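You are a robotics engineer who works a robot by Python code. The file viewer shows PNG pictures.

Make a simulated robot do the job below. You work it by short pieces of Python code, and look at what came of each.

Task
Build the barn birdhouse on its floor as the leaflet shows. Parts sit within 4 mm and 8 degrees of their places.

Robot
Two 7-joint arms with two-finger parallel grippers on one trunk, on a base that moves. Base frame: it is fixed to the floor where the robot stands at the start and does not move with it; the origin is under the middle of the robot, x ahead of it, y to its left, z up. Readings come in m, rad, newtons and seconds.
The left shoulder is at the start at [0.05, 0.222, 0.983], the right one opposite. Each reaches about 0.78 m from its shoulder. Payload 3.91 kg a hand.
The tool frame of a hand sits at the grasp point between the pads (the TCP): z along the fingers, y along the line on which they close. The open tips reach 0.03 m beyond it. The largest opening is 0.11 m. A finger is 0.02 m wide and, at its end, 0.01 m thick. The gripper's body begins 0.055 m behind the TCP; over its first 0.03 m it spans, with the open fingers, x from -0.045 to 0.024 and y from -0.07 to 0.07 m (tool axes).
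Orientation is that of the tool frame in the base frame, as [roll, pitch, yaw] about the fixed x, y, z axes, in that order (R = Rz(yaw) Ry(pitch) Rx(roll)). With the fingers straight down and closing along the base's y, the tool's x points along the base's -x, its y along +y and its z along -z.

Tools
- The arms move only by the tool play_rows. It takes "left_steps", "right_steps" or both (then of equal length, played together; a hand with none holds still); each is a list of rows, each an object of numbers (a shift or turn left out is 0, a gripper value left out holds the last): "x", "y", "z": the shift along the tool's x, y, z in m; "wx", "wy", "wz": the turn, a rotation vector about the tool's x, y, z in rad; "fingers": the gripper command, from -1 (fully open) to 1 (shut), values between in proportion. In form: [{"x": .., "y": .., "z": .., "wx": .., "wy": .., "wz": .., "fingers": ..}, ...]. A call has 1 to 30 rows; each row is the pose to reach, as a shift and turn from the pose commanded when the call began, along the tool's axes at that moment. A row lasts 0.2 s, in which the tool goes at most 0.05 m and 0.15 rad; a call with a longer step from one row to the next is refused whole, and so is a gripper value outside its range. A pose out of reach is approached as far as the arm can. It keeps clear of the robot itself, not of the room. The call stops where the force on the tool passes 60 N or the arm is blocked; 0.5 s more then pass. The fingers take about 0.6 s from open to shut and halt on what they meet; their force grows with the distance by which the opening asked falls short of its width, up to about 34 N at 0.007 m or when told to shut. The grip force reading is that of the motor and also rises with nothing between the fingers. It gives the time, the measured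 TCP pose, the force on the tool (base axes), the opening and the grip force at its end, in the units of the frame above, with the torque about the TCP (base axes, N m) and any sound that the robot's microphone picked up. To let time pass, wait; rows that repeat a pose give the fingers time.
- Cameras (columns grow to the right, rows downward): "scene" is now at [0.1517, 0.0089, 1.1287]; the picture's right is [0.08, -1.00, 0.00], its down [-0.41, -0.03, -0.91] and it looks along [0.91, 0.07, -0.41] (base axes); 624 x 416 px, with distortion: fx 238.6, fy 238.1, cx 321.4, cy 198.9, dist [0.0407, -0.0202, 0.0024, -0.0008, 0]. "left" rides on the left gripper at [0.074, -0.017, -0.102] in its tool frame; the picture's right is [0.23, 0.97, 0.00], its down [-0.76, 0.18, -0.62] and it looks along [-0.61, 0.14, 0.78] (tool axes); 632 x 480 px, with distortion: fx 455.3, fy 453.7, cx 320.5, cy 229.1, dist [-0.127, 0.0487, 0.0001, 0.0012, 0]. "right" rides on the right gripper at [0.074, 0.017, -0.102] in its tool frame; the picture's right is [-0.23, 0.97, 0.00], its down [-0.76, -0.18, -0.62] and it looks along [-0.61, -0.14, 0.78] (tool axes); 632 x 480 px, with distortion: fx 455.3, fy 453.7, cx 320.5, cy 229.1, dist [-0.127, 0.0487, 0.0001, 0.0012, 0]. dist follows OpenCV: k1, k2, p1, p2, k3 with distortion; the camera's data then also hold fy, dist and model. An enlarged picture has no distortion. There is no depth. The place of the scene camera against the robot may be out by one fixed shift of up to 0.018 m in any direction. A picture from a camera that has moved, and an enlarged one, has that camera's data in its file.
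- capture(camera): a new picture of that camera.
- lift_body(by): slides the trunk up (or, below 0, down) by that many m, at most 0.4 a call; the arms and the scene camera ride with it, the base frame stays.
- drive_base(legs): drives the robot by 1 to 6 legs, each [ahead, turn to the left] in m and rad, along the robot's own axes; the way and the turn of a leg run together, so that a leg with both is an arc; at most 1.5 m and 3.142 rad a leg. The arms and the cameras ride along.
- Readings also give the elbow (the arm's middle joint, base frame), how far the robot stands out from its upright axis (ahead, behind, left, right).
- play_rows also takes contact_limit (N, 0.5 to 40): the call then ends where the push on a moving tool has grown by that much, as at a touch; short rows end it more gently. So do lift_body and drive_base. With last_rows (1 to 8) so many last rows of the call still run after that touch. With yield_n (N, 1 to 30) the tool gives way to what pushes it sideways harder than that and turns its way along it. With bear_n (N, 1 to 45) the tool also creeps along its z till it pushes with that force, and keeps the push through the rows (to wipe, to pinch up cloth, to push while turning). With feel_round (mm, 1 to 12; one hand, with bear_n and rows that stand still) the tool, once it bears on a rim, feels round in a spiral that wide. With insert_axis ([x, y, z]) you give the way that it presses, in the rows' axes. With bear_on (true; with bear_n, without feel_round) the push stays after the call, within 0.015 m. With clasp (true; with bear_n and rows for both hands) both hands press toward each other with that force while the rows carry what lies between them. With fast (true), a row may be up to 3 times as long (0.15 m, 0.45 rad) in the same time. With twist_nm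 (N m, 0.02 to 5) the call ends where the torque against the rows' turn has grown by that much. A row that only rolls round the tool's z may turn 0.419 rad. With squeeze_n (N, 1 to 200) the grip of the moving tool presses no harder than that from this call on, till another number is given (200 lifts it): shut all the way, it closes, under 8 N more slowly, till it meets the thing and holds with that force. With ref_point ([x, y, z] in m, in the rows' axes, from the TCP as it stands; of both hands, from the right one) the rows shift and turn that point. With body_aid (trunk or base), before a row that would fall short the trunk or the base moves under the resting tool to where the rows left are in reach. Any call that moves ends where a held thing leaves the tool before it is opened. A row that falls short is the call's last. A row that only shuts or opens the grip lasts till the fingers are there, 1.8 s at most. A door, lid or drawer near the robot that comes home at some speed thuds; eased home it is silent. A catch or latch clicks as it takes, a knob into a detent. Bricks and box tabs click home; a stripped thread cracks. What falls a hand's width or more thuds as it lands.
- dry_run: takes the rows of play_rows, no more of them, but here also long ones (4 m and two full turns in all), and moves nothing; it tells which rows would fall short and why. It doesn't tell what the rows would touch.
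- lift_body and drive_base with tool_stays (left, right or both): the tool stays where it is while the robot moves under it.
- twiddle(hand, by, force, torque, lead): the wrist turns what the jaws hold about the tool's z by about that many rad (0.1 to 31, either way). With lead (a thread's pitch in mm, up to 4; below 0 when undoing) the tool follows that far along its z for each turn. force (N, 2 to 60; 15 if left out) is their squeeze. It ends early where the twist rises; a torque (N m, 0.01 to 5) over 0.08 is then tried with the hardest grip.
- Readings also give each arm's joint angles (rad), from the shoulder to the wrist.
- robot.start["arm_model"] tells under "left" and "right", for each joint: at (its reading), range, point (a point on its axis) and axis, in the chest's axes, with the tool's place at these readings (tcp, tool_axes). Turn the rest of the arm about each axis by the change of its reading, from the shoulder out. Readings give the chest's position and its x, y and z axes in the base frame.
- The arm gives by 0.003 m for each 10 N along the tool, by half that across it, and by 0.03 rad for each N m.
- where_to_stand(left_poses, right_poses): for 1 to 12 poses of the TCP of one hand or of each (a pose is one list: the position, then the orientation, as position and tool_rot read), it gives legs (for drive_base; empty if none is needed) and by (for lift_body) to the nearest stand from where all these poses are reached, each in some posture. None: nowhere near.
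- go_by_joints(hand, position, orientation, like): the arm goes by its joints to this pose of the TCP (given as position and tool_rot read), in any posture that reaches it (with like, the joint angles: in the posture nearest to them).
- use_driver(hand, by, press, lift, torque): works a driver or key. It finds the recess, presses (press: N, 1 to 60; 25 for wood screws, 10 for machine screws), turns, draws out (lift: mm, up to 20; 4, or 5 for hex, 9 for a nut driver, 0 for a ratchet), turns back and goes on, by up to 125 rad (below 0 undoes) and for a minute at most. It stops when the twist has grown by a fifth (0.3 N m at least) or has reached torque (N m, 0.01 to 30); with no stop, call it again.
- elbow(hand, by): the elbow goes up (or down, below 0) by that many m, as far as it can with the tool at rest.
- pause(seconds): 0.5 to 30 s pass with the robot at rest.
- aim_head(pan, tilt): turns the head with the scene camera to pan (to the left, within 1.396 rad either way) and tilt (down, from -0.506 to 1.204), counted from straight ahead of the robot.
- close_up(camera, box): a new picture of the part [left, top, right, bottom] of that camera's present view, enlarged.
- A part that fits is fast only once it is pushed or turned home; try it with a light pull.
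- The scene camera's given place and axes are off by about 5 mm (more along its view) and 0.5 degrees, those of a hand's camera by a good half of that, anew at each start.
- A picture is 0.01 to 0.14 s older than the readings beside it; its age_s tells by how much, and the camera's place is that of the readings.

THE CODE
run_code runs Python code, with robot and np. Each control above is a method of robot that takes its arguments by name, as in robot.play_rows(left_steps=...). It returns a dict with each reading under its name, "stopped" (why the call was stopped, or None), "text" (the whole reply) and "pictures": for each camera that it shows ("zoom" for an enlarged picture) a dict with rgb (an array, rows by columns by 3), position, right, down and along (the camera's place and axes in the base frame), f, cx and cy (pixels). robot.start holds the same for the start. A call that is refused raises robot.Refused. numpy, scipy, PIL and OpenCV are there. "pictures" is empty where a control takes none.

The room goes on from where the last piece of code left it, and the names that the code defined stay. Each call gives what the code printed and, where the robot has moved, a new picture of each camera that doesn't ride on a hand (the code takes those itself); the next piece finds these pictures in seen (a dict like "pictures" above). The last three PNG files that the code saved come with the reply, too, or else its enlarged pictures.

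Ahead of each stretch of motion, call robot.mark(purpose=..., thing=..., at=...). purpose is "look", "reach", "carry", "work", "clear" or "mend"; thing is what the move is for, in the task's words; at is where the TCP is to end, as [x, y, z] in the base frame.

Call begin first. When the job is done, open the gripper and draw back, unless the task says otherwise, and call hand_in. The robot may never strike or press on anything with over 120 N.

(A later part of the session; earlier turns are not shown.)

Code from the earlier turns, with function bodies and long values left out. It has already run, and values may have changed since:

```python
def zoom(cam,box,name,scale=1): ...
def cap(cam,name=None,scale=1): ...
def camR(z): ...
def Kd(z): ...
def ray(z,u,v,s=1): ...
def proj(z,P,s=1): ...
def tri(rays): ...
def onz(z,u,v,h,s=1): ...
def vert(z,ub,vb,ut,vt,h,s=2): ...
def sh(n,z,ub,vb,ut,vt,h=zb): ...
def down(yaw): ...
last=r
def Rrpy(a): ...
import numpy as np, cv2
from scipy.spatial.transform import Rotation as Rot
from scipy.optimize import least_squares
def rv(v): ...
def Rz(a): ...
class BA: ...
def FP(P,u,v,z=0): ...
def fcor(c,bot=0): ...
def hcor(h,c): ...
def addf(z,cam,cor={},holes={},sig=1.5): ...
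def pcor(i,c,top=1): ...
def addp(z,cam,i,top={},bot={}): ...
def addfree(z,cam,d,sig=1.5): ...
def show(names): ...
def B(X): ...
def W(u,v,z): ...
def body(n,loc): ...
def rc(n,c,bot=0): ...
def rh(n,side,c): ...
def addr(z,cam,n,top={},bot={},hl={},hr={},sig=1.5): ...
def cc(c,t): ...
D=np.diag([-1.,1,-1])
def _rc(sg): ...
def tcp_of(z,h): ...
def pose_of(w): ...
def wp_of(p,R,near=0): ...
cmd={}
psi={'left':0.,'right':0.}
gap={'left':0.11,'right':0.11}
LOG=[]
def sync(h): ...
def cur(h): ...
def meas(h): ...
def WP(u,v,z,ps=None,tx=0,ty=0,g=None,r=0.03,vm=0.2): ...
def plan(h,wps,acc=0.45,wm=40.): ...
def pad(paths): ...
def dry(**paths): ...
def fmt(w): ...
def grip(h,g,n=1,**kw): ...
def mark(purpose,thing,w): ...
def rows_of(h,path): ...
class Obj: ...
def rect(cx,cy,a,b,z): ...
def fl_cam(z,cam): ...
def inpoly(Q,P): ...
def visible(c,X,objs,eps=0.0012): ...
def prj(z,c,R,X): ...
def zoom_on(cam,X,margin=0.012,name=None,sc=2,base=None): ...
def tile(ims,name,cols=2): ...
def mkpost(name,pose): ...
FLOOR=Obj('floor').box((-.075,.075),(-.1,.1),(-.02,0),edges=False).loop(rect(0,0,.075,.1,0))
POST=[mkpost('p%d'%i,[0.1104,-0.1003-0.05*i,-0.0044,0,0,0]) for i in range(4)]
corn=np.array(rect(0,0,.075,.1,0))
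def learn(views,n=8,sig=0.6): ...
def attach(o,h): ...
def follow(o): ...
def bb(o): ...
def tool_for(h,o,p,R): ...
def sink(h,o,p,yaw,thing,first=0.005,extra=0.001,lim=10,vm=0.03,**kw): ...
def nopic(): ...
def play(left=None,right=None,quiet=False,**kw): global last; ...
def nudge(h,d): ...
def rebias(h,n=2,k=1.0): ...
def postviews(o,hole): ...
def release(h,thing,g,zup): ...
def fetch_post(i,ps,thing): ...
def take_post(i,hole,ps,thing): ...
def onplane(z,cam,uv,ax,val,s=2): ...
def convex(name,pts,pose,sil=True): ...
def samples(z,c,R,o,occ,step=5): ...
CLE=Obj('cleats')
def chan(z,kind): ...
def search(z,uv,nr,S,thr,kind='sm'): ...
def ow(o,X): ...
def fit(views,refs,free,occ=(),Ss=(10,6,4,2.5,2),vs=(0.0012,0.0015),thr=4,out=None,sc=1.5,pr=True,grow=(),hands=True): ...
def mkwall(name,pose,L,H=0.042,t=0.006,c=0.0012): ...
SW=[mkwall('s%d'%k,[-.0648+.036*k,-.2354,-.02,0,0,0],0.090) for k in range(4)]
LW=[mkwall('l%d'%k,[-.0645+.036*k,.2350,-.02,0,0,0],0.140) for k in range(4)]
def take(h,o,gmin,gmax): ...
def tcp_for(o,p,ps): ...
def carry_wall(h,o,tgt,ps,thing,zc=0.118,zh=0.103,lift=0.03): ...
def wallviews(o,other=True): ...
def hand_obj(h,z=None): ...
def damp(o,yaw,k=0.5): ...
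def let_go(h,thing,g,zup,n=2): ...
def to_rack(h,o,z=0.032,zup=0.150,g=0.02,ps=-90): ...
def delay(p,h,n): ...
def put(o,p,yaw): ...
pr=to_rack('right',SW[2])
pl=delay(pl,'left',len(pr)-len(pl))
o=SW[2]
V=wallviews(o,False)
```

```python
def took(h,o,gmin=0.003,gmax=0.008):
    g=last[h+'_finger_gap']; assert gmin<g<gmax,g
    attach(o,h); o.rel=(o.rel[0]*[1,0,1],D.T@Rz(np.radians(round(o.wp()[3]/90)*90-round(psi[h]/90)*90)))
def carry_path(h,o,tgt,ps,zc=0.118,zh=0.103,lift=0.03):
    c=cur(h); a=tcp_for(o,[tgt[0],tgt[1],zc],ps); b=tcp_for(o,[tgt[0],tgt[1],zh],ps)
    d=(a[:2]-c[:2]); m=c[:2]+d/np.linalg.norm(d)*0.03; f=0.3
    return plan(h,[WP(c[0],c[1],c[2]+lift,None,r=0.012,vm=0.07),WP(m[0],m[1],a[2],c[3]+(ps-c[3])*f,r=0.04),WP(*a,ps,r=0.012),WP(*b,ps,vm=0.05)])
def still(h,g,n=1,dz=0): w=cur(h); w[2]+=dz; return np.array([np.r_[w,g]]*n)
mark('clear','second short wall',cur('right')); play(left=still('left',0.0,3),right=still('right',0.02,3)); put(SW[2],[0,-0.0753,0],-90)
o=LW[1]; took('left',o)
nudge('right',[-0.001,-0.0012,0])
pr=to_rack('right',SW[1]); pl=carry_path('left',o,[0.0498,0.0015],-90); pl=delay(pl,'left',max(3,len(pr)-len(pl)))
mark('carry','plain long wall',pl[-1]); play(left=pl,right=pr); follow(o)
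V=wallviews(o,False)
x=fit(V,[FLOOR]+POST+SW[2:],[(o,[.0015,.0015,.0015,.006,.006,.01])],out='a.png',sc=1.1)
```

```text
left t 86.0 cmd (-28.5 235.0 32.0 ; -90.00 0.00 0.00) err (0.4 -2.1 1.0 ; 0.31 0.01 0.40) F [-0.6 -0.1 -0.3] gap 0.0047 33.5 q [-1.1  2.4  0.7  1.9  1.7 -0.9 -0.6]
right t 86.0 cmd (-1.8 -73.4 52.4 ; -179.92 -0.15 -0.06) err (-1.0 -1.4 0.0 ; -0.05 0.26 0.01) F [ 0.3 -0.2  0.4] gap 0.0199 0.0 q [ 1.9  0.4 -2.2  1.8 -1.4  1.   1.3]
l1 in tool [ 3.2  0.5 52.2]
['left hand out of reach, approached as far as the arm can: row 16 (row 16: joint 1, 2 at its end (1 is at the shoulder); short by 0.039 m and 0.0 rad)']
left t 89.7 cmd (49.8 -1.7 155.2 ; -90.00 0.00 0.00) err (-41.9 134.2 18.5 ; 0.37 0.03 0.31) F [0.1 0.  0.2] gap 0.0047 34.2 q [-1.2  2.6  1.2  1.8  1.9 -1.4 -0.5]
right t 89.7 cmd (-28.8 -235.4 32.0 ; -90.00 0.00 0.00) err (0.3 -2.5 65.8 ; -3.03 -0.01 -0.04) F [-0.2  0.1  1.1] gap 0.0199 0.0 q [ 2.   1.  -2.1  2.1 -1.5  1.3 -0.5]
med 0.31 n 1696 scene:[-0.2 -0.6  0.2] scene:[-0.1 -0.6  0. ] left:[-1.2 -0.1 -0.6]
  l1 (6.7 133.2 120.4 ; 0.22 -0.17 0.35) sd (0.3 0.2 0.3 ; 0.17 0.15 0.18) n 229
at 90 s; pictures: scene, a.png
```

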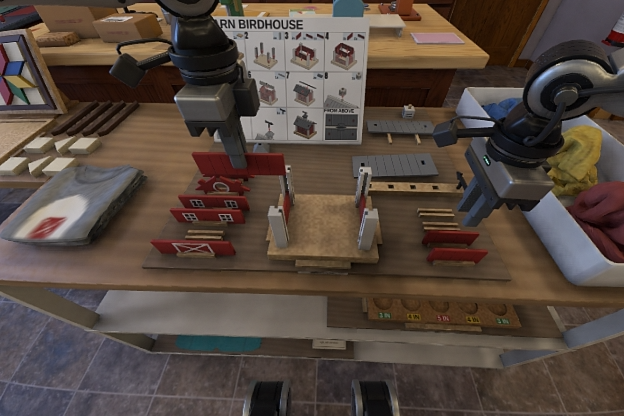

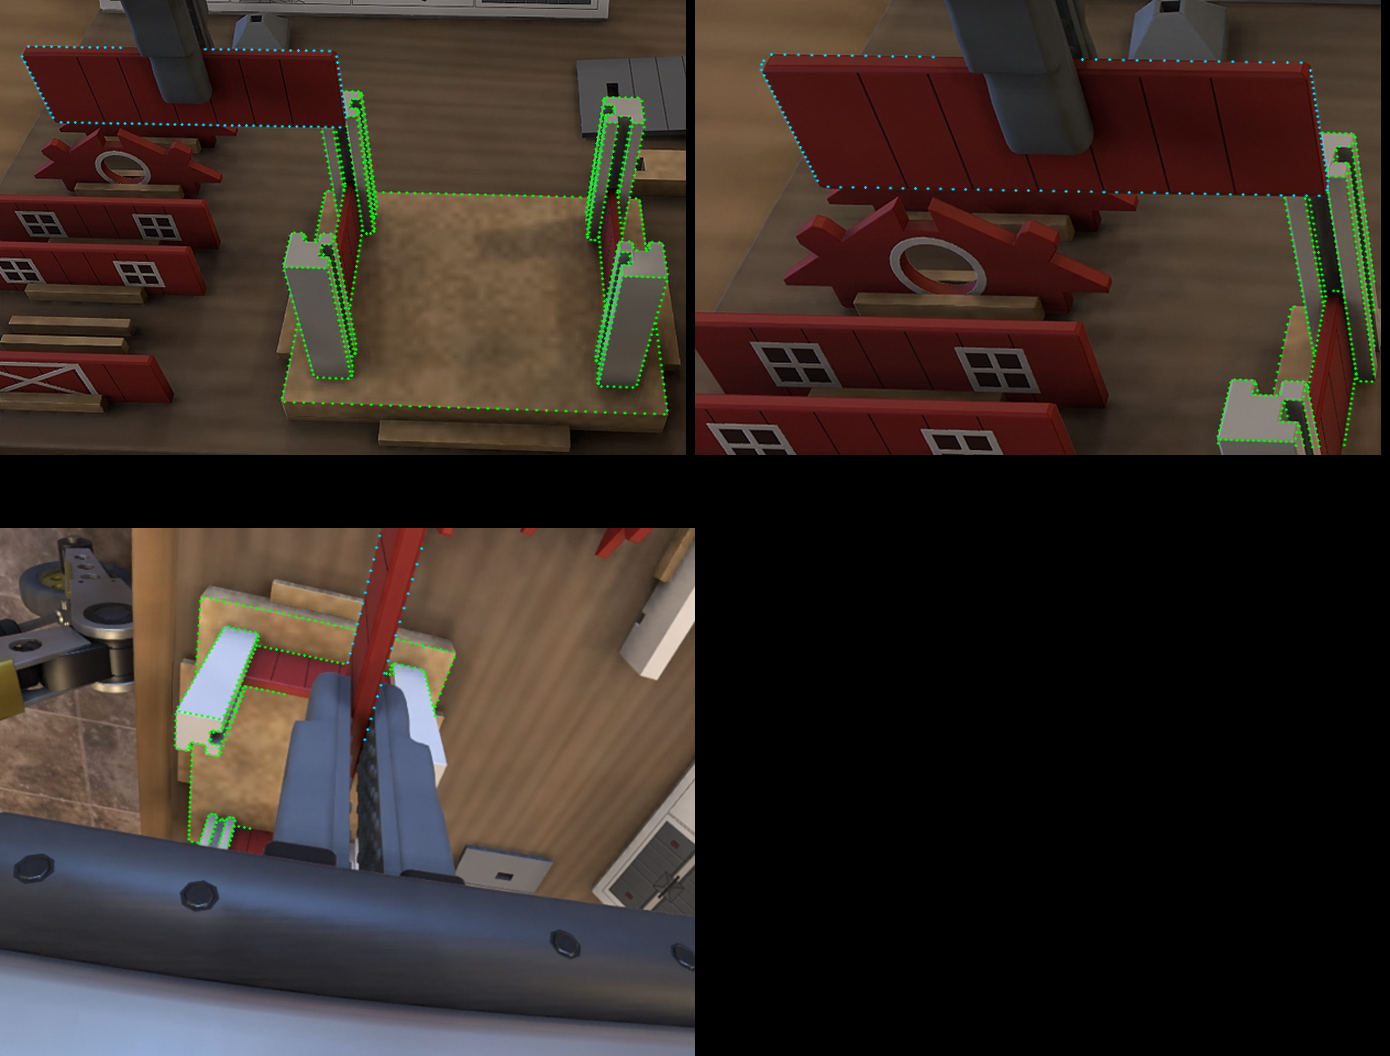

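```python
print(last['text'])
AM=robot.start['arm_model']
def fk(h,q,pts=False):
    m=AM[h]; R=np.eye(3); t=np.zeros(3); P=[]
    for i in range(7):
        a=np.array(m['axis'][i]); a=a/np.linalg.norm(a); p=np.array(m['point'][i]); P.append(R@p+t)
        Ri=rv(a*(q[i]-m['at'][i])); t=t+R@(p-Ri@p); R=R@Ri
    p=R@np.array(m['tcp'])+t; Rt=R@np.array(m['tool_axes']).T
    return (p,Rt,P) if pts else (p,Rt)
def chest():
    return np.array(last['chest position']),np.array(last['chest axes']).T
def fkw(h,q,near=0):
    cp,cR=chest(); p,R=fk(h,q); u,s,vt=np.linalg.svd(cR@R); return wp_of(cp+cR@p,u@vt,near)
def ik(h,w,q0,ch=None,reg=0.01):
    cp,cR=ch or chest(); p,R=pose_of(w); p=cR.T@(p-cp); R=cR.T@R; rg=np.array(AM[h]['range'])
    def f(q):
        a,b=fk(h,q); return np.r_[(a-p)*10,cv2.Rodrigues(b@R.T)[0].ravel(),(q-q0)*reg]
    o=least_squares(f,np.clip(q0,rg[:,0]+.06,rg[:,1]-.06),bounds=(rg[:,0]+.05,rg[:,1]-.05)); return o.x,np.linalg.norm(o.fun[:3])/10,np.linalg.norm(o.fun[3:6])
qL=np.array(last['left_joint angles']); print(fmt(fkw('left',qL,-90)),fmt(meas('left')))
for like in ([2.0,0.3,-1.9,1.5,1.9,-1.3,-0.5],[2.0,0.3,-1.9,1.5,-1.2,1.3,2.6],[1.2,0.3,-1.2,1.5,1.9,-1.3,-0.5]):
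    q,e1,e2=ik('left',[0.03,0.06,0.24,-90,0,0],np.array(like)); print(q.round(2),round(e1,4),round(e2,4))
    for t in np.linspace(0,1,11):
        qq=qL+(q-qL)*t; cp,cR=chest(); print('   ',fmt(fkw('left',qq,-90)),B(cp+cR@fk('left',qq,True)[2][3]).round(2))
nopic()
```

```text
t: 89.7
left_position: [0.8042, 0.2875, 0.9414]
left_tool_rot: [-3.137, -0.001, 1.285]
left_force: [0.1, 0.0, 0.2]
left_ft_torque: [0.03, 0.01, 0.03]
left_finger_gap: 0.0047
left_finger_force: 34.2
left_joint angles: [-1.161, 2.56, 1.22, 1.78, 1.89, -1.396, -0.492]
left_elbow: [0.7277, 0.563, 1.1769]
left hand out of reach, approached as far as the arm can: row 16 (row 16: joint 1, 2 at its end (1 is at the shoulder); short by 0.039 m and 0.0 rad)
right_position: [0.6618, -0.0568, 0.8658]
right_tool_rot: [3.141, 0.0, 1.225]
right_force: [-0.2, 0.2, 1.1]
right_ft_torque: [0.01, 0.0, -0.01]
right_finger_gap: 0.0199
right_finger_force: 0.0
right_joint angles: [1.976, 1.002, -2.138, 2.068, -1.482, 1.278, -0.489]
right_elbow: [0.4434, -0.2271, 1.1379]
left joints allow a turn about the tool's z of: [2.443, -3.491]
right joints allow a turn about the tool's z of: [3.491, -2.443]
trunk travel left (down, up): [-0.321, 0.162]
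robot x, y, heading: [0.3531, 0.2762, -0.255]
stands out: [0.49, 0.293, 0.437, 0.534]
chest position: [0.3533, 0.2772, 1.0783]
chest axes: [[0.9675, -0.2528, -0.0001], [0.2528, 0.9675, -0.0001], [0.0001, 0.0, 1.0]]
head pan, tilt: [0.002, 0.85]
stops so far: 1
(6.5 132.3 172.6 ; -89.56 -0.04 0.39) (8.3 132.2 173.8 ; -89.70 -0.00 0.36)
[ 2.07  0.32 -1.86  1.51  2.05 -1.49 -0.51] 0.0 0.0
    (6.5 132.3 172.6 ; -89.56 -0.04 0.39) [-0.14  0.37  0.41]
    (28.7 271.7 222.3 ; -69.98 5.22 -5.15) [-0.22  0.43  0.45]
    (4.6 385.7 250.7 ; -51.86 3.55 -7.97) [-0.29  0.47  0.44]
    (-31.5 452.4 237.9 ; -38.44 -4.49 -10.54) [-0.35  0.5   0.4 ]
    (-45.8 461.3 196.7 ; -31.94 -16.72 -12.94) [-0.37  0.51  0.34]
    (-27.8 415.3 158.1 ; -33.40 -30.17 -12.80) [-0.35  0.51  0.28]
    (6.4 329.7 146.4 ; -42.58 -40.69 -7.70) [-0.3   0.49  0.24]
    (31.6 228.1 163.3 ; -57.16 -43.33 1.34) [-0.23  0.46  0.24]
    (35.7 136.7 191.5 ; -72.66 -35.54 8.58) [-0.16  0.42  0.28]
    (28.6 76.9 215.6 ; -84.49 -19.73 8.36) [-0.12  0.36  0.36]
    (30.0 60.0 240.0 ; -90.00 -0.00 -0.00) [-0.13  0.3   0.44]
[ 2.08  0.32 -1.88  1.51 -1.08  1.48  2.62] 0.0 0.0
    (6.5 132.3 172.6 ; -89.56 -0.04 0.39) [-0.14  0.37  0.41]
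    (104.3 271.6 245.7 ; -58.71 5.29 -29.22) [-0.22  0.43  0.45]
    (128.5 413.1 328.9 ; -33.41 13.57 -53.12) [-0.29  0.47  0.44]
    (110.3 513.1 371.0 ; -14.28 18.34 -71.62) [-0.35  0.5   0.4 ]
    (100.2 542.4 366.7 ; -3.97 12.39 -87.26) [-0.37  0.51  0.34]
    (118.8 487.7 347.5 ; -6.45 -11.49 -98.64) [-0.35  0.51  0.28]
    (139.9 357.6 342.0 ; -26.28 -54.95 -91.13) [-0.3   0.49  0.24]
    (122.3 192.0 342.3 ; -60.34 -90.76 -47.51) [-0.23  0.46  0.24]
    (63.9 56.8 314.7 ; -88.27 -81.04 -0.64) [-0.16  0.42  0.29]
    (17.9 10.6 257.9 ; -97.41 -43.14 12.57) [-0.12  0.36  0.36]
    (30.0 60.0 240.0 ; -90.00 -0.00 -0.00) [-0.13  0.3   0.45]
[ 1.71  0.34 -1.36  1.51  1.69 -1.83 -0.41] 0.0 0.0001
    (6.5 132.3 172.6 ; -89.56 -0.04 0.39) [-0.14  0.37  0.41]
    (29.8 269.1 222.2 ; -70.86 6.47 -5.28) [-0.21  0.43  0.44]
    (7.1 384.5 252.9 ; -53.21 7.19 -7.21) [-0.28  0.47  0.44]
    (-32.6 459.6 245.3 ; -39.39 1.94 -7.97) [-0.34  0.5   0.4 ]
    (-57.5 484.0 206.1 ; -31.53 -7.68 -8.68) [-0.37  0.51  0.34]
    (-51.5 458.0 160.0 ; -30.76 -19.02 -8.35) [-0.36  0.51  0.28]
    (-20.7 391.0 133.0 ; -37.15 -28.74 -5.22) [-0.32  0.5   0.23]
    (15.0 299.6 136.9 ; -49.43 -32.97 0.79) [-0.25  0.47  0.21]
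    (36.6 203.1 165.5 ; -64.68 -28.89 6.47) [-0.18  0.42  0.23]
    (38.8 119.3 203.5 ; -79.16 -16.92 7.03) [-0.12  0.37  0.28]
    (30.0 60.0 240.0 ; -90.00 -0.00 -0.00) [-0.1   0.31  0.35]
at 90 s; pictures: a.png
```

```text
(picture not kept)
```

```python
def resync(h):
    m=(meas(h)+wp_of(np.array(last[h+'_position']),Rrpy(last[h+'_tool_rot']),psi[h])+fkw(h,last[h+'_joint angles'],psi[h]))/3; psi[h]=m[3]; cmd[h]=pose_of(m); return m
print(fmt(pr[15]),fmt(pl[15]),fmt(pl[14]))
cmd['right']=pose_of(pr[15]); psi['right']=pr[15][3]
print(fmt(resync('left')))
def swing(h,q0,w,like,n=11,near=-90):
    q,e1,e2=ik(h,w,np.array(like)); print(q.round(2),round(e1,4),round(e2,4))
    for t in np.linspace(0,1,n): print('   ',fmt(fkw(h,q0+(q-q0)*t,near)))
    return q
qA,_,_=ik('left',[-0.04,0.28,0.26,-90,0,0],np.array([-0.7,2.25,0.95,1.8,2.05,-1.55,-0.85])); print(qA.round(2))
for like in ([1.9,0.4,-1.7,1.5,1.9,-1.6,-0.5],[1.6,0.45,-1.3,1.5,1.7,-1.8,-0.5]):
    swing('left',qA,[0.04,0.07,0.23,-90,0,0],like,9)
pl2=plan('left',[WP(-0.04,0.28,0.26,-90)])
o=SW[1]; pr2=plan('right',[WP(o.p[0],o.p[1],0.070,-90,r=0.01,vm=0.1),WP(o.p[0],o.p[1],0.032,-90,vm=0.08)])
dry(left=pl2,right=pr2); nopic()
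```

```text
(-28.8 -235.4 98.9 ; -92.87 0.00 0.00) (18.3 93.7 170.2 ; -90.00 0.00 0.00) (5.8 131.5 170.2 ; -90.00 0.00 0.00)
(7.5 132.4 173.4 ; -89.61 0.00 0.34)
[-0.68  2.16  0.93  1.9   2.05 -1.56 -0.84]
[ 1.92  0.36 -1.69  1.49  1.89 -1.6  -0.5 ] 0.0 0.0
    (-40.0 280.0 260.0 ; -90.00 0.00 0.00)
    (-53.1 368.4 265.6 ; -70.96 -5.88 -4.27)
    (-66.4 412.6 238.5 ; -58.05 -15.98 -7.76)
    (-56.9 403.4 197.3 ; -52.80 -27.89 -8.95)
    (-25.3 346.1 169.3 ; -55.54 -37.96 -5.68)
    (8.4 259.0 167.9 ; -64.71 -41.43 1.80)
    (26.7 168.2 185.2 ; -76.40 -34.96 8.62)
    (31.5 99.5 206.1 ; -85.88 -19.86 8.65)
    (40.0 70.0 230.0 ; -90.00 -0.00 -0.00)
[ 1.67  0.35 -1.34  1.49  1.64 -1.84 -0.45] 0.0 0.0
    (-40.0 280.0 260.0 ; -90.00 0.00 0.00)
    (-53.0 371.3 266.9 ; -71.36 -3.98 -4.02)
    (-69.7 422.5 241.1 ; -58.13 -11.91 -6.62)
    (-66.5 424.4 197.7 ; -51.81 -21.90 -7.30)
    (-39.2 379.8 162.1 ; -52.91 -30.87 -4.69)
    (-2.0 302.0 152.1 ; -60.48 -34.77 1.22)
    (26.2 211.5 167.8 ; -71.68 -30.36 7.07)
    (37.8 129.0 197.0 ; -82.57 -17.77 7.62)
    (40.0 70.0 230.0 ; -90.00 -0.00 0.00)
rows [7, 7] every row is in reach
at 90 s; pictures: scene, a.png
```

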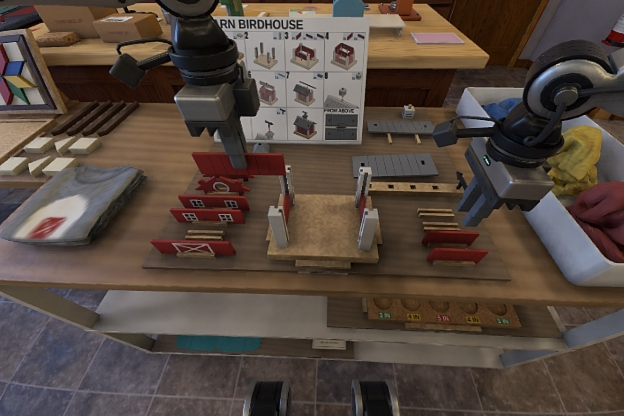

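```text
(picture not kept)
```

```python
mark('mend','plain long wall',pl2[-1]); play(left=pl2,right=pr2)
qA=np.array(last['left_joint angles']); E=[0.04,0.07,0.205,-90,0,0]
qE=swing('left',qA,E,[2.0,0.35,-1.85,1.5,2.0,-1.5,-0.5],9)
nopic()
```

```text
left t 91.6 cmd (-40.0 280.0 260.0 ; -90.00 0.00 0.00) err (-0.2 -4.5 -1.2 ; 0.32 -0.21 0.20) F [0.4 0.2 0. ] gap 0.0047 34.0 q [-0.8  2.1  1.1  1.9  2.  -1.6 -0.8]
right t 91.6 cmd (-28.8 -235.4 32.0 ; -90.00 0.00 0.00) err (-0.4 0.2 0.3 ; -0.40 0.00 0.10) F [-0.4  0.3 -0.8] gap 0.0199 0.0 q [ 1.8  1.  -2.2  2.  -1.6  1.1 -0.5]
[ 1.98  0.35 -1.86  1.52  1.96 -1.46 -0.52] 0.0 0.0
    (-40.8 275.3 258.7 ; -89.70 -0.20 0.21)
    (-53.8 363.6 260.9 ; -70.45 -5.95 -3.55)
    (-66.9 406.5 231.2 ; -57.34 -16.64 -7.08)
    (-56.3 392.6 188.2 ; -52.20 -29.43 -8.54)
    (-24.0 327.8 160.2 ; -55.48 -40.30 -5.19)
    (7.4 233.5 159.6 ; -65.48 -43.95 2.87)
    (20.7 140.8 174.1 ; -77.73 -36.80 10.06)
    (23.7 80.0 187.0 ; -87.00 -20.68 9.62)
    (40.0 70.0 205.0 ; -90.00 0.00 0.00)
at 92 s; pictures: scene, a.png
```

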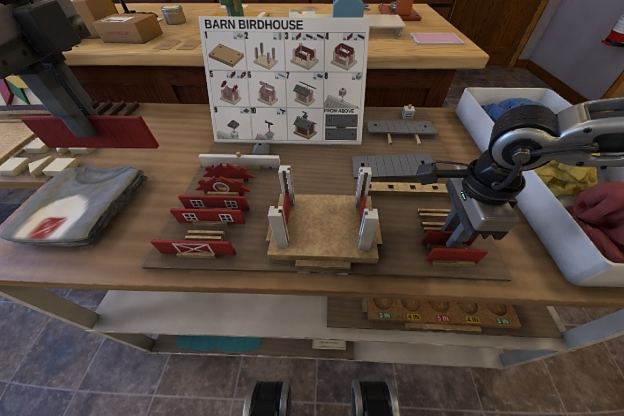

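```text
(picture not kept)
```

```python
E=[0.04,0.07,0.208,-90,0,0]
pE,RE=pose_of(E); mark('mend','plain long wall',E)
try:
    r=robot.go_by_joints(hand='left',position=[float(a) for a in pE],orientation=[float(a) for a in Rot.from_matrix(RE).as_euler('xyz')],like=[float(a) for a in qE]); last=r
    print(r['text']); psi['left']=-90; m=resync('left'); print(fmt(m))
except robot.Refused as e: print('refused',e)
nopic()
```

```text
refused it found no way there; nothing moved
at 92 s; pictures: scene, a.png
```

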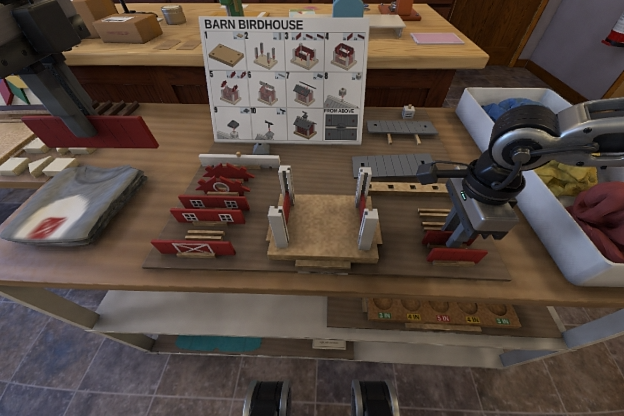

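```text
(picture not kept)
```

```python
def pathinfo(h,q0,q1):
    Wp=np.array([fkw(h,q0+(q1-q0)*t,-90) for t in np.linspace(0,1,21)]); a,b=Wp[0,:3],Wp[-1,:3]
    t=np.clip((Wp[:,:3]-a)@(b-a)/((b-a)@(b-a)+1e-9),0,1); dev=np.linalg.norm(Wp[:,:3]-a-t[:,None]*(b-a),axis=1).max()
    return dev,min(a[2],b[2])-Wp[:,2].min(),np.linalg.norm(Wp[:,4:6],axis=1).max(),Wp[:,2].min()
cands=[]
for E in ([0.04,0.07,0.2],[0.0,0.15,0.2],[0,0.2,0.19],[-0.03,0.22,0.19],[-0.04,0.28,0.2],[-0.04,0.28,0.26],[-0.05,0.1,0.2],[0.05,0.2,0.18]):
  for like in ([1.7,0.7,-1.6,1.8,1.8,-1.6,-0.7],[2.0,0.7,-1.9,1.8,2.0,-1.4,-0.7],[2.3,0.8,-2.2,1.8,2.1,-1.3,-0.7]):
    q,e1,e2=ik('left',E+[-90,0,0],np.array(like)); inf=pathinfo('left',qA,q); cands.append((E,q,inf)); print(E,q.round(2),np.round(inf,3))
```

```text
[0.04, 0.07, 0.2] [ 1.78  0.38 -1.6   1.53  1.77 -1.62 -0.46] [ 0.156  0.056 37.843  0.144]
[0.04, 0.07, 0.2] [ 2.    0.35 -1.9   1.53  1.98 -1.42 -0.52] [ 0.141  0.044 44.846  0.156]
[0.04, 0.07, 0.2] [ 2.14  0.28 -2.1   1.53  2.15 -1.29 -0.6 ] [ 0.131  0.037 50.628  0.163]
[0.0, 0.15, 0.2] [ 1.79  0.68 -1.59  1.81  1.77 -1.64 -0.47] [ 0.142  0.034 28.729  0.166]
[0.0, 0.15, 0.2] [ 2.06  0.64 -1.93  1.81  1.94 -1.43 -0.53] [ 0.129  0.027 35.337  0.173]
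[0.0, 0.15, 0.2] [ 2.24  0.56 -2.17  1.81  2.08 -1.28 -0.61] [ 0.12   0.022 41.584  0.178]
[0, 0.2, 0.19] [ 1.78  0.83 -1.6   1.84  1.74 -1.65 -0.59] [ 0.147  0.027 24.02   0.163]
[0, 0.2, 0.19] [ 2.06  0.78 -1.97  1.84  1.89 -1.45 -0.63] [ 0.136  0.025 30.361  0.165]
[0, 0.2, 0.19] [ 2.25  0.7  -2.23  1.84  2.03 -1.29 -0.7 ] [ 0.127  0.022 36.68   0.168]
[-0.03, 0.22, 0.19] [ 1.78  0.94 -1.59  1.98  1.74 -1.66 -0.57] [ 0.142  0.019 20.402  0.171]
[-0.03, 0.22, 0.19] [ 2.09  0.9  -1.97  1.98  1.87 -1.47 -0.61] [ 0.133  0.017 26.391  0.173]
[-0.03, 0.22, 0.19] [ 2.31  0.81 -2.26  1.98  1.99 -1.3  -0.68] [ 0.124  0.016 32.707  0.174]
[-0.04, 0.28, 0.2] [ 1.8   1.12 -1.57  1.98  1.74 -1.72 -0.73] [ 0.146  0.017 15.308  0.183]
[-0.04, 0.28, 0.2] [ 2.12  1.09 -1.96  1.98  1.84 -1.57 -0.76] [ 0.14   0.02  20.303  0.18 ]
[-0.04, 0.28, 0.2] [ 2.39  1.   -2.3   1.98  1.94 -1.41 -0.81] [ 0.131  0.024 26.087  0.176]
[-0.04, 0.28, 0.26] [ 1.9   1.07 -1.51  1.91  1.85 -1.85 -0.73] [ 0.146  0.039 18.138  0.22 ]
[-0.04, 0.28, 0.26] [ 2.22  1.05 -1.9   1.91  1.94 -1.7  -0.78] [ 0.139  0.043 22.733  0.215]
[-0.04, 0.28, 0.26] [ 2.48  0.98 -2.23  1.91  2.05 -1.55 -0.85] [ 0.132  0.049 28.004  0.21 ]
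[-0.05, 0.1, 0.2] [ 1.82  0.6  -1.58  1.97  1.81 -1.61 -0.23] [ 0.126  0.023 31.524  0.177]
[-0.05, 0.1, 0.2] [ 2.1   0.56 -1.9   1.97  1.97 -1.38 -0.31] [ 0.114  0.01  38.518  0.19 ]
[-0.05, 0.1, 0.2] [ 2.29  0.48 -2.13  1.97  2.12 -1.21 -0.4 ] [ 0.105  0.002 44.948  0.198]
[0.05, 0.2, 0.18] [ 1.75  0.72 -1.63  1.62  1.71 -1.62 -0.71] [ 0.165  0.04  27.164  0.14 ]
[0.05, 0.2, 0.18] [ 1.99  0.68 -1.97  1.62  1.89 -1.43 -0.76] [ 0.152  0.038 33.676  0.142]
[0.05, 0.2, 0.18] [ 2.15  0.6  -2.21  1.62  2.04 -1.29 -0.82] [ 0.141  0.037 39.805  0.143]
at 92 s; pictures: none, as the robot has not moved
```

```python
for k in (4,3,10,9,12):
    E,q,inf=cands[k]; E=E+[-90,0,0]; pE,RE=pose_of(E); mark('mend','plain long wall',E)
    try:
        r=robot.go_by_joints(hand='left',position=[float(a) for a in pE],orientation=[float(a) for a in Rot.from_matrix(RE).as_euler('xyz')],like=[float(a) for a in q]); last=r
        print(k,r['text']); psi['left']=-90; m=resync('left'); print(fmt(m)); break
    except robot.Refused as e: print(k,'refused',e)
nopic()
```

```text
4 refused it found no way there; nothing moved
3 refused it found no way there; nothing moved
10 refused it found no way there; nothing moved
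9 refused it found no way there; nothing moved
12 refused it found no way there; nothing moved
at 92 s; pictures: scene, a.png
```

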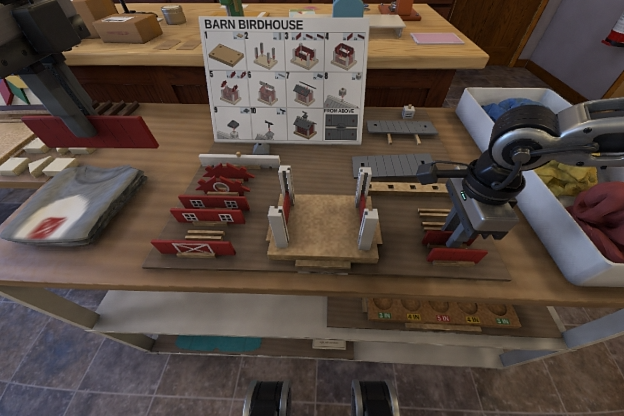

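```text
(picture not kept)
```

```python
def try_joint(h,E,q,thing,purpose='mend'):
    global last
    pE,RE=pose_of(E); mark(purpose,thing,E)
    try:
        r=robot.go_by_joints(hand=h,position=[float(a) for a in pE],orientation=[float(a) for a in Rot.from_matrix(RE).as_euler('xyz')],like=[float(a) for a in q]); last=r
        print(r['text']); psi[h]=E[3]; print(fmt(resync(h))); return True
    except robot.Refused as e: print('refused',e); return False
done=False
for E in ([-0.05,0.15,0.26],[-0.04,0.22,0.26],[-0.04,0.28,0.26],[-0.08,0.30,0.26],[-0.08,0.36,0.24],[-0.08,0.40,0.24]):
  for like in ([2.0,0.7,-1.9,1.8,2.0,-1.4,-0.7],[1.6,0.7,-1.4,1.8,1.8,-1.6,-0.7]):
    q,e1,e2=ik('left',E+[-90,0,0],np.array(like)); inf=pathinfo('left',qA,q); print(E,q.round(2),np.round(inf,3),end=' ')
    if try_joint('left',E+[-90,0,0],q,'plain long wall'): done=True; break
  if done: break
nopic()
```

```text
[-0.05, 0.15, 0.26] [ 2.21  0.71 -1.86  1.94  2.07 -1.54 -0.45] [ 0.116  0.039 35.144  0.219] refused it found no way there; nothing moved
[-0.05, 0.15, 0.26] [ 1.82  0.72 -1.39  1.94  1.88 -1.82 -0.33] [ 0.128  0.048 27.841  0.211] refused it found no way there; nothing moved
[-0.04, 0.22, 0.26] [ 2.21  0.9  -1.89  1.93  2.   -1.62 -0.63] [ 0.128  0.043 28.253  0.215] refused it found no way there; nothing moved
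[-0.04, 0.22, 0.26] [ 1.8   0.91 -1.37  1.93  1.84 -1.87 -0.53] [ 0.139  0.044 21.59   0.215] refused it found no way there; nothing moved
[-0.04, 0.28, 0.26] [ 2.22  1.05 -1.9   1.91  1.94 -1.7  -0.78] [ 0.139  0.043 22.733  0.215] refused it found no way there; nothing moved
[-0.04, 0.28, 0.26] [ 1.78  1.06 -1.35  1.91  1.81 -1.91 -0.71] [ 0.147  0.038 16.587  0.221] refused it found no way there; nothing moved
[-0.08, 0.3, 0.26] [ 2.24  1.2  -1.85  2.04  1.94 -1.77 -0.77] [ 0.109  0.031 17.616  0.227] refused it found no way there; nothing moved
[-0.08, 0.3, 0.26] [ 1.77  1.2  -1.31  2.04  1.86 -1.94 -0.71] [ 0.111  0.025 12.723  0.233] refused it found no way there; nothing moved
[-0.08, 0.36, 0.24] [ 2.19  1.35 -1.85  1.99  1.83 -1.81 -0.96] [ 0.08   0.022 11.757  0.218] refused it found no way there; nothing moved
[-0.08, 0.36, 0.24] [ 1.72  1.35 -1.32  1.99  1.77 -1.92 -0.93] [0.078 0.014 7.676 0.226] refused it found no way there; nothing moved
[-0.08, 0.4, 0.24] [ 2.18  1.41 -1.84  1.91  1.77 -1.86 -1.1 ] [0.066 0.019 9.425 0.221] t: 97.7
left_position: [0.7973, 0.5698, 1.0085]
left_tool_rot: [-3.141, -0.002, 1.281]
left_force: [0.8, 0.7, -0.4]
left_ft_torque: [-0.02, 0.0, -0.03]
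left_finger_gap: 0.0047
left_finger_force: 34.2
left_joint angles: [1.059, 1.386, -0.681, 1.948, 1.627, -1.962, -1.075]
left_elbow: [0.5946, 0.7415, 1.0865]
right_position: [0.6624, -0.0538, 0.8008]
right_tool_rot: [-3.14, -0.001, 1.269]
right_force: [0.1, 0.1, -0.5]
right_ft_torque: [-0.02, -0.03, 0.02]
right_finger_gap: 0.0199
right_finger_force: 0.0
right_joint angles: [1.681, 0.96, -2.117, 1.993, -1.705, 1.129, -0.48]
right_elbow: [0.4667, -0.2197, 1.1151]
trunk travel left (down, up): [-0.321, 0.162]
robot x, y, heading: [0.3531, 0.2762, -0.255]
stands out: [0.439, 0.293, 0.578, 0.527]
chest position: [0.3545, 0.2766, 1.1056]
chest axes: [[0.9675, -0.2528, 0.0], [0.2528, 0.9675, 0.0], [0.0, 0.0, 1.0]]
head pan, tilt: [0.002, 0.85]
stops so far: 1
(-80.3 400.8 239.8 ; -89.88 0.12 -0.02)
at 98 s; pictures: scene, a.png
```

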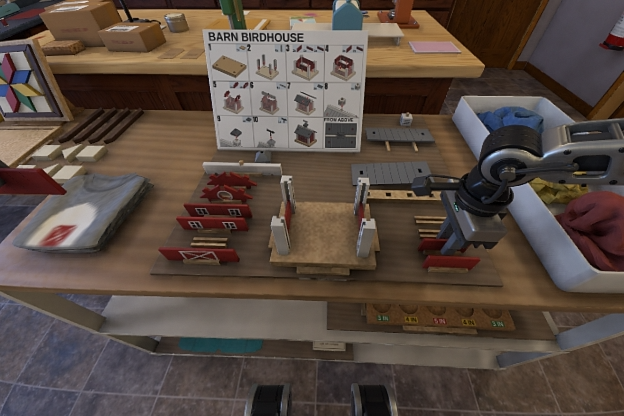

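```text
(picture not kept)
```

```python
o=LW[1]; print(o.rel[0])
a=tcp_for(o,[0.05,0.0,0.118],-90); b=tcp_for(o,[0.05,0.0,0.103],-90)
pl=plan('left',[WP(0.02,0.16,0.185,-90,r=0.08),WP(*a,-90,r=0.012),WP(*b,-90,vm=0.05)])
dry(left=pl)
dry(left=plan('left',[WP(0.02,0.16,0.185,-90),WP(*a,-90),WP(a[0],a[1],0.05,-90),WP(*a,-90),WP(-0.065,0.235,0.15,-90),WP(-0.065,0.235,0.03,-90),WP(-0.05,0.1,0.17,-90),WP(-0.05,0,0.17,-90),WP(-0.05,0,0.05,-90)]))
nopic()
```

```text
[0.0032 0.     0.0522]
rows [14] every row is in reach
rows [37] every row is in reach
at 98 s; pictures: scene, a.png
```

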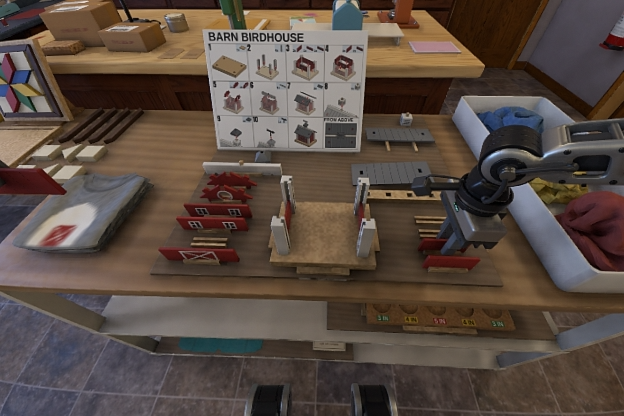

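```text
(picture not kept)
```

```python
def go(left=None,right=None,**kw):
    paths=pad({h:p for h,p in (('left',left),('right',right)) if p is not None}); k={}
    for h,p in paths.items():
        if len(p)>30: p=p[np.linspace(0,len(p)-1,30).round().astype(int)]
        k[h+'_steps']=rows_of(h,p)
    t=robot.dry_run(**k)['text']; assert t.strip()=='every row is in reach',t
    r=play(left=left,right=right,**kw)
    if 'out of reach' in r['text']:
        for h in paths: resync(h)
        raise RuntimeError('fell short')
    return r
mark('carry','plain long wall',pl[-1]); go(left=pl); follow(o); print(last['chest position'])
V=wallviews(o,False)
x=fit(V,[FLOOR]+POST+SW[2:],[(o,[.0015,.0015,.0015,.006,.006,.01])],out='a.png',sc=1.1)
```

```text
left t 100.9 cmd (50.0 -3.2 155.2 ; -90.00 0.00 0.00) err (-1.6 -0.8 0.5 ; -0.38 -0.24 -0.12) F [0.9 0.5 0.3] gap 0.0047 33.9 q [ 1.4  0.1 -1.4  1.4  1.4 -1.7 -0.4]
[0.3545, 0.2766, 1.1056]
med 0.35 n 1815 scene:[-0.2 -0.6  0.3] scene:[-1.1 -0.6  0.8] left:[0.8 0.5 1.6]
  l1 (49.7 -4.2 102.4 ; -0.16 -0.20 0.36) sd (0.3 0.1 0.2 ; 0.23 0.20 0.18) n 241
at 101 s; pictures: scene, a.png
```

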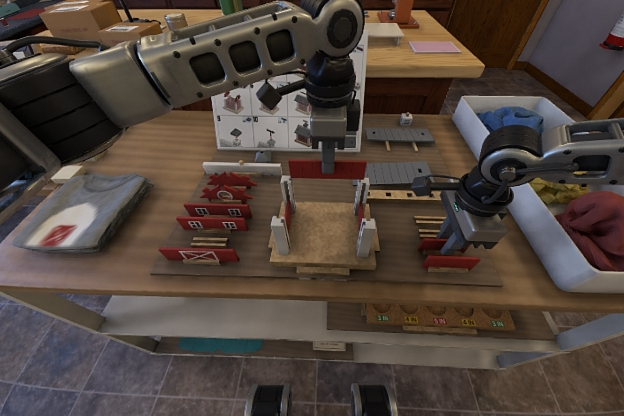

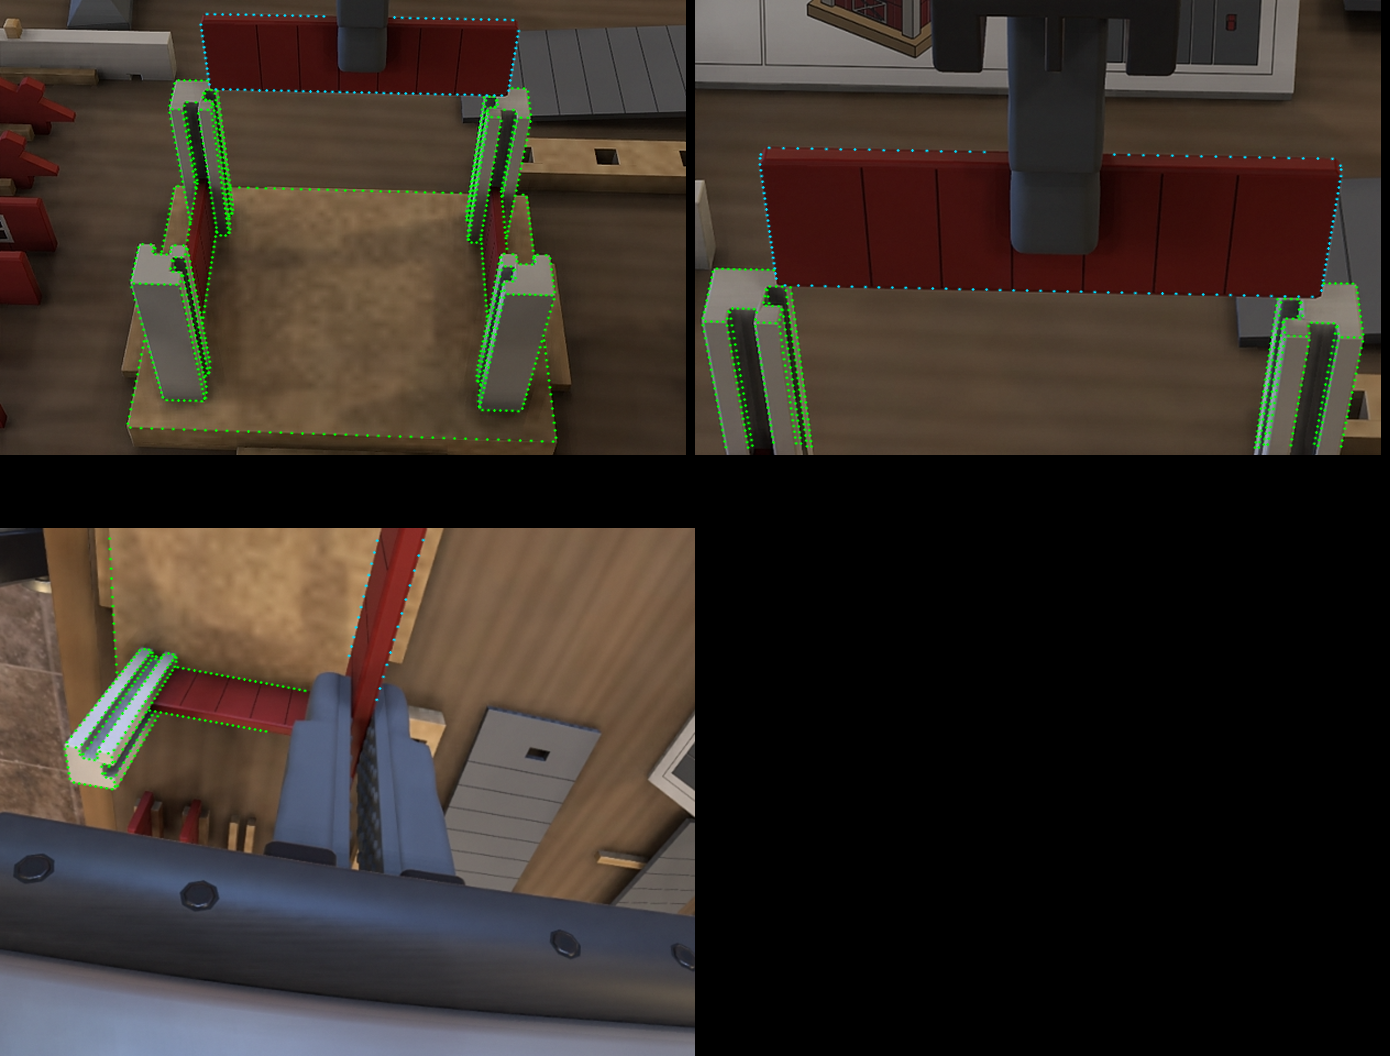

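```python
attach(o,'left'); damp(o,0,0.6)
r=sink('left',o,[0.0501,-0.0002,0],0,'plain long wall',first=0.001,extra=0.003,lim=9)
follow(o); print(fmt(o.wp()))
V=wallviews(o,False); x=fit(V,[FLOOR]+POST+SW[2:],[(o,[.0015,.0015,.0015,.006,.006,.01])],out='a.png',sc=0.7)
```

```text
l1 in tool [-0.3  0.9 53. ]
left t 105.6 cmd (50.2 0.7 49.8 ; -89.84 0.12 -0.21) err (-1.2 -1.9 3.4 ; -0.12 -0.24 0.12) F [ 0.  -0.7  5.1] gap 0.0047 34.0 q [ 1.3  0.1 -1.5  1.3  1.3 -1.5 -0.5]
stopped None left to go 0.2
(49.9 -1.5 0.1 ; 0.21 -0.08 0.30)
med 0.39 n 1968 scene:[-0.2 -0.7  0. ] scene:[-0.5 -0.5  1.2] left:[ 1.   0.4 -0.4]
  l1 (49.8 -1.5 0.5 ; 0.16 0.00 -0.15) sd (0.2 1.5 0.3 ; 0.24 0.28 0.19) n 126
at 106 s; pictures: scene, a.png
```

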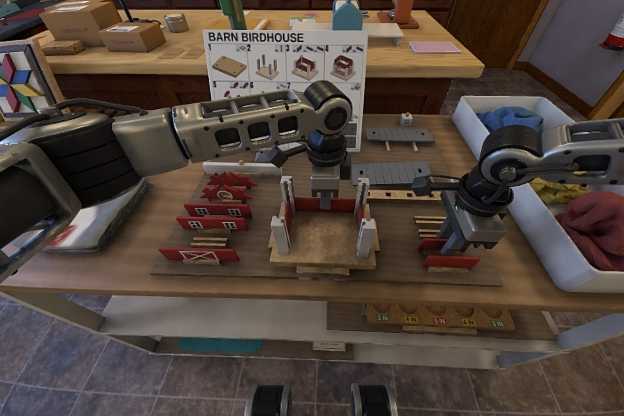

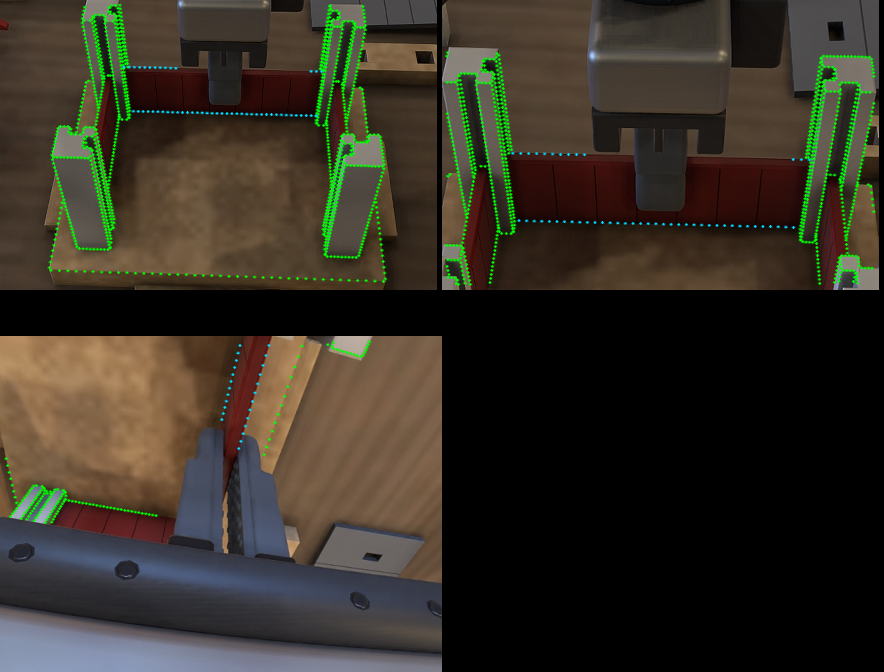

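```python
def fetch(h,o,thing,**k):
    p=to_rack(h,o,**k); mark('reach',thing,p[-1]); go(**{h:p}); print(last[h+'_elbow'],last['chest position'][2])
    grip(h,0.0); took(h,o)
def bring(h,o,tgt,ps,thing,**k):
    p=carry_path(h,o,tgt,ps,**k); mark('carry',thing,p[-1]); go(**{h:p}); follow(o)
let_go('left','plain long wall',0.02,0.15); put(LW[1],[0.05,0,0],0)
nudge('left',[-0.0005,-0.001,0])
o=LW[0]; fetch('left',o,'door wall')
bring('left',o,[-0.05,0.001],-90,'door wall')
V=wallviews(o,False)
x=fit(V,[FLOOR]+POST+SW[2:]+[LW[1]],[(o,[.0015,.002,.0015,.006,.006,.01])],out='a.png',sc=1.0)
```

```text
left t 109.9 cmd (-64.5 235.0 32.0 ; -90.00 0.00 0.00) err (0.4 0.4 1.3 ; 0.05 -0.11 -0.10) F [ 0.1  0.  -0.1] gap 0.0198 0.1 q [ 1.1  1.  -1.4  2.1  1.2 -1.5 -0.6]
[0.6699, 0.6762, 1.0307] 1.1037
left t 110.5 cmd (-64.5 235.0 32.0 ; -90.00 0.00 0.00) err (0.4 0.3 1.7 ; -0.02 -0.11 -0.11) F [0.1 0.7 0.5] gap 0.0047 33.8 q [ 1.1  1.  -1.4  2.1  1.2 -1.5 -0.6]
l0 in tool [ 0.5 -0.6 54.1]
left t 113.4 cmd (-50.0 0.5 157.1 ; -90.00 0.00 0.00) err (-1.3 -0.5 1.3 ; -0.03 -0.14 0.04) F [-0.2 -0.9 -0.8] gap 0.0047 34.0 q [ 1.5  0.3 -1.4  1.8  1.5 -1.7 -0.1]
med 0.32 n 1714 scene:[ 0.  -0.8  0.1] scene:[-0.2 -0.7  0.1] left:[1.4 0.  0. ]
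  l0 (-50.2 -0.7 105.7 ; 0.11 -0.02 0.04) sd (0.2 0.1 0.3 ; 0.18 0.21 0.21) n 157
at 113 s; pictures: scene, a.png
```

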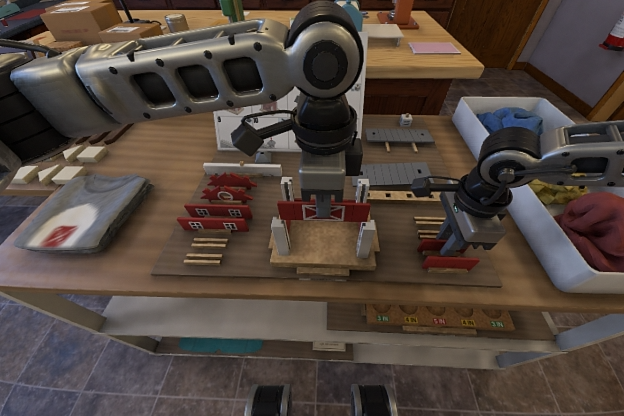

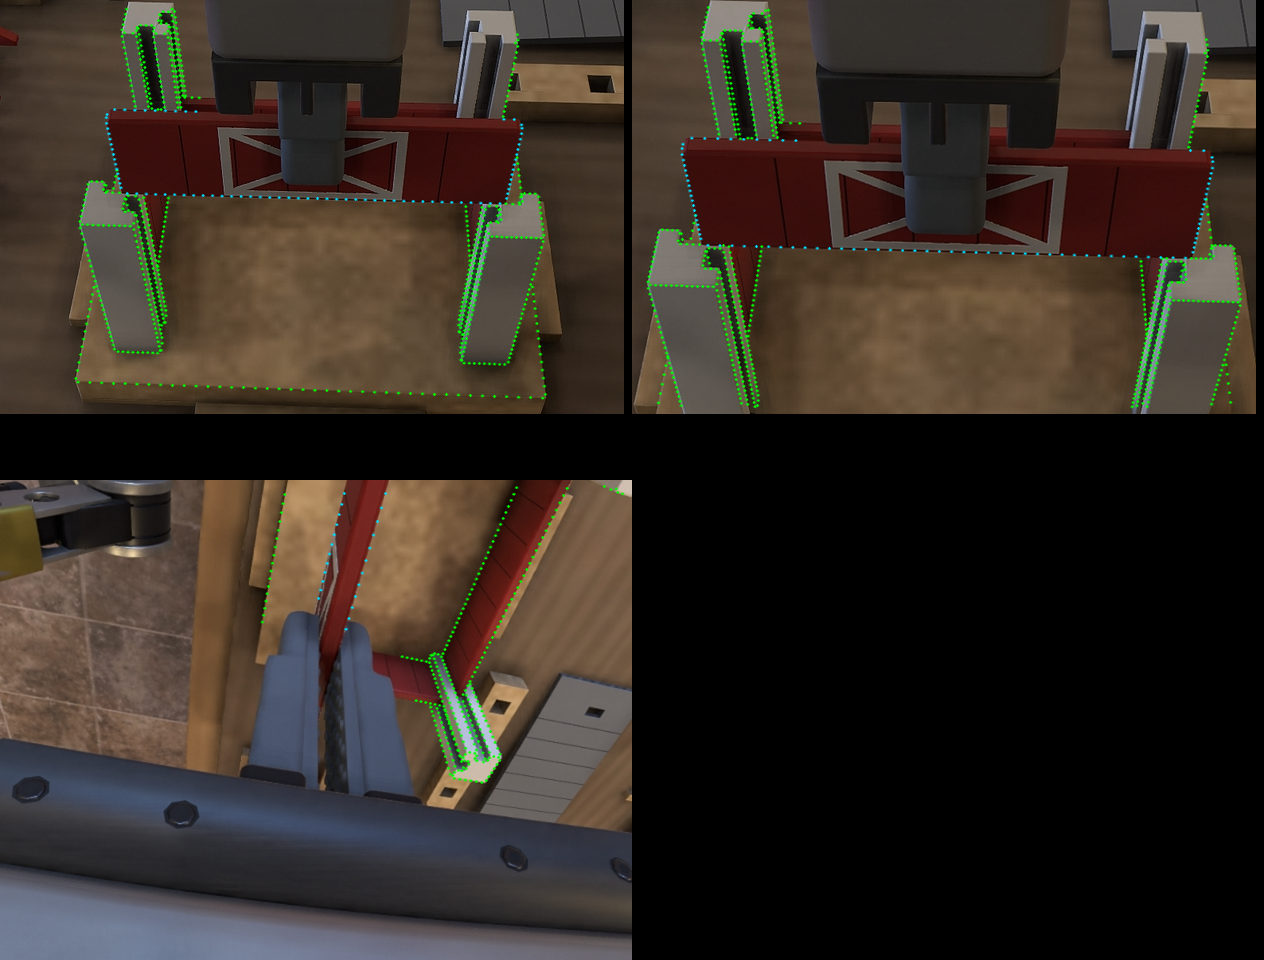

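```python
def seat(h,o,p,yaw,thing,first=0.002,k=0.6,tol=0.0028):
    attach(o,h); damp(o,yaw,k)
    r=sink(h,o,p,yaw,thing,first=first,extra=0.003,lim=9); follow(o); print(fmt(o.wp()))
    assert abs(o.p[2]-p[2])<tol,'not down'
seat('left',o,[-0.05,0,0],0,'door wall')
let_go('left','door wall',0.02,0.15); put(LW[0],[-0.05,0,0],0)
nudge('left',[0,0,0.001])
o=LW[3]; fetch('left',o,'first window wall')
bring('left',o,[0.05,0.001],-90,'first window wall')
V=wallviews(o,False)
x=fit(V,[FLOOR]+POST+SW[2:]+LW[:2],[(o,[.0015,.002,.0015,.006,.006,.01])],out='a.png',sc=1.0)
```

```text
l0 in tool [-0.9  1.7 53.4]
left t 118.1 cmd (-49.9 1.2 48.4 ; -90.11 0.01 -0.03) err (-1.1 0.3 3.6 ; 0.04 -0.12 0.00) F [-1.5  1.   7.3] gap 0.0047 33.6 q [ 1.3  0.3 -1.6  1.8  1.3 -1.5 -0.1]
stopped None left to go 0.6
(-49.3 0.7 -1.4 ; 0.03 0.05 -0.02)
left t 122.2 cmd (43.5 235.0 32.0 ; -90.00 0.00 0.00) err (0.5 -1.0 -1.4 ; -0.23 -0.09 -0.10) F [ 0.6 -0.9 -0.1] gap 0.0199 0.0 q [ 1.2  0.8 -1.5  1.6  1.3 -1.4 -0.8]
[0.7154, 0.6146, 1.0345] 1.1085
left t 122.8 cmd (43.5 235.0 32.0 ; -90.00 0.00 0.00) err (-0.0 -1.1 -1.4 ; -0.24 -0.10 0.01) F [-2.4 -0.6  0.1] gap 0.0047 34.0 q [ 1.2  0.8 -1.5  1.6  1.3 -1.4 -0.8]
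l3 in tool [ 1.4 -0.5 50.7]
left t 125.7 cmd (50.0 -0.4 153.7 ; -90.00 0.00 0.00) err (-1.4 -1.0 -0.6 ; -0.03 -0.16 -0.08) F [-0.4  1.   0.3] gap 0.0047 33.8 q [ 1.5  0.2 -1.5  1.4  1.5 -1.6 -0.4]
med 0.37 n 1889 scene:[-0.1 -1.2  0.6] scene:[-0.8 -0.6  1.3] left:[1.1 0.8 1.5]
  l3 (49.5 -0.8 102.6 ; 0.09 -0.08 0.48) sd (0.2 0.1 0.2 ; 0.24 0.21 0.19) n 237
at 126 s; pictures: scene, a.png
```

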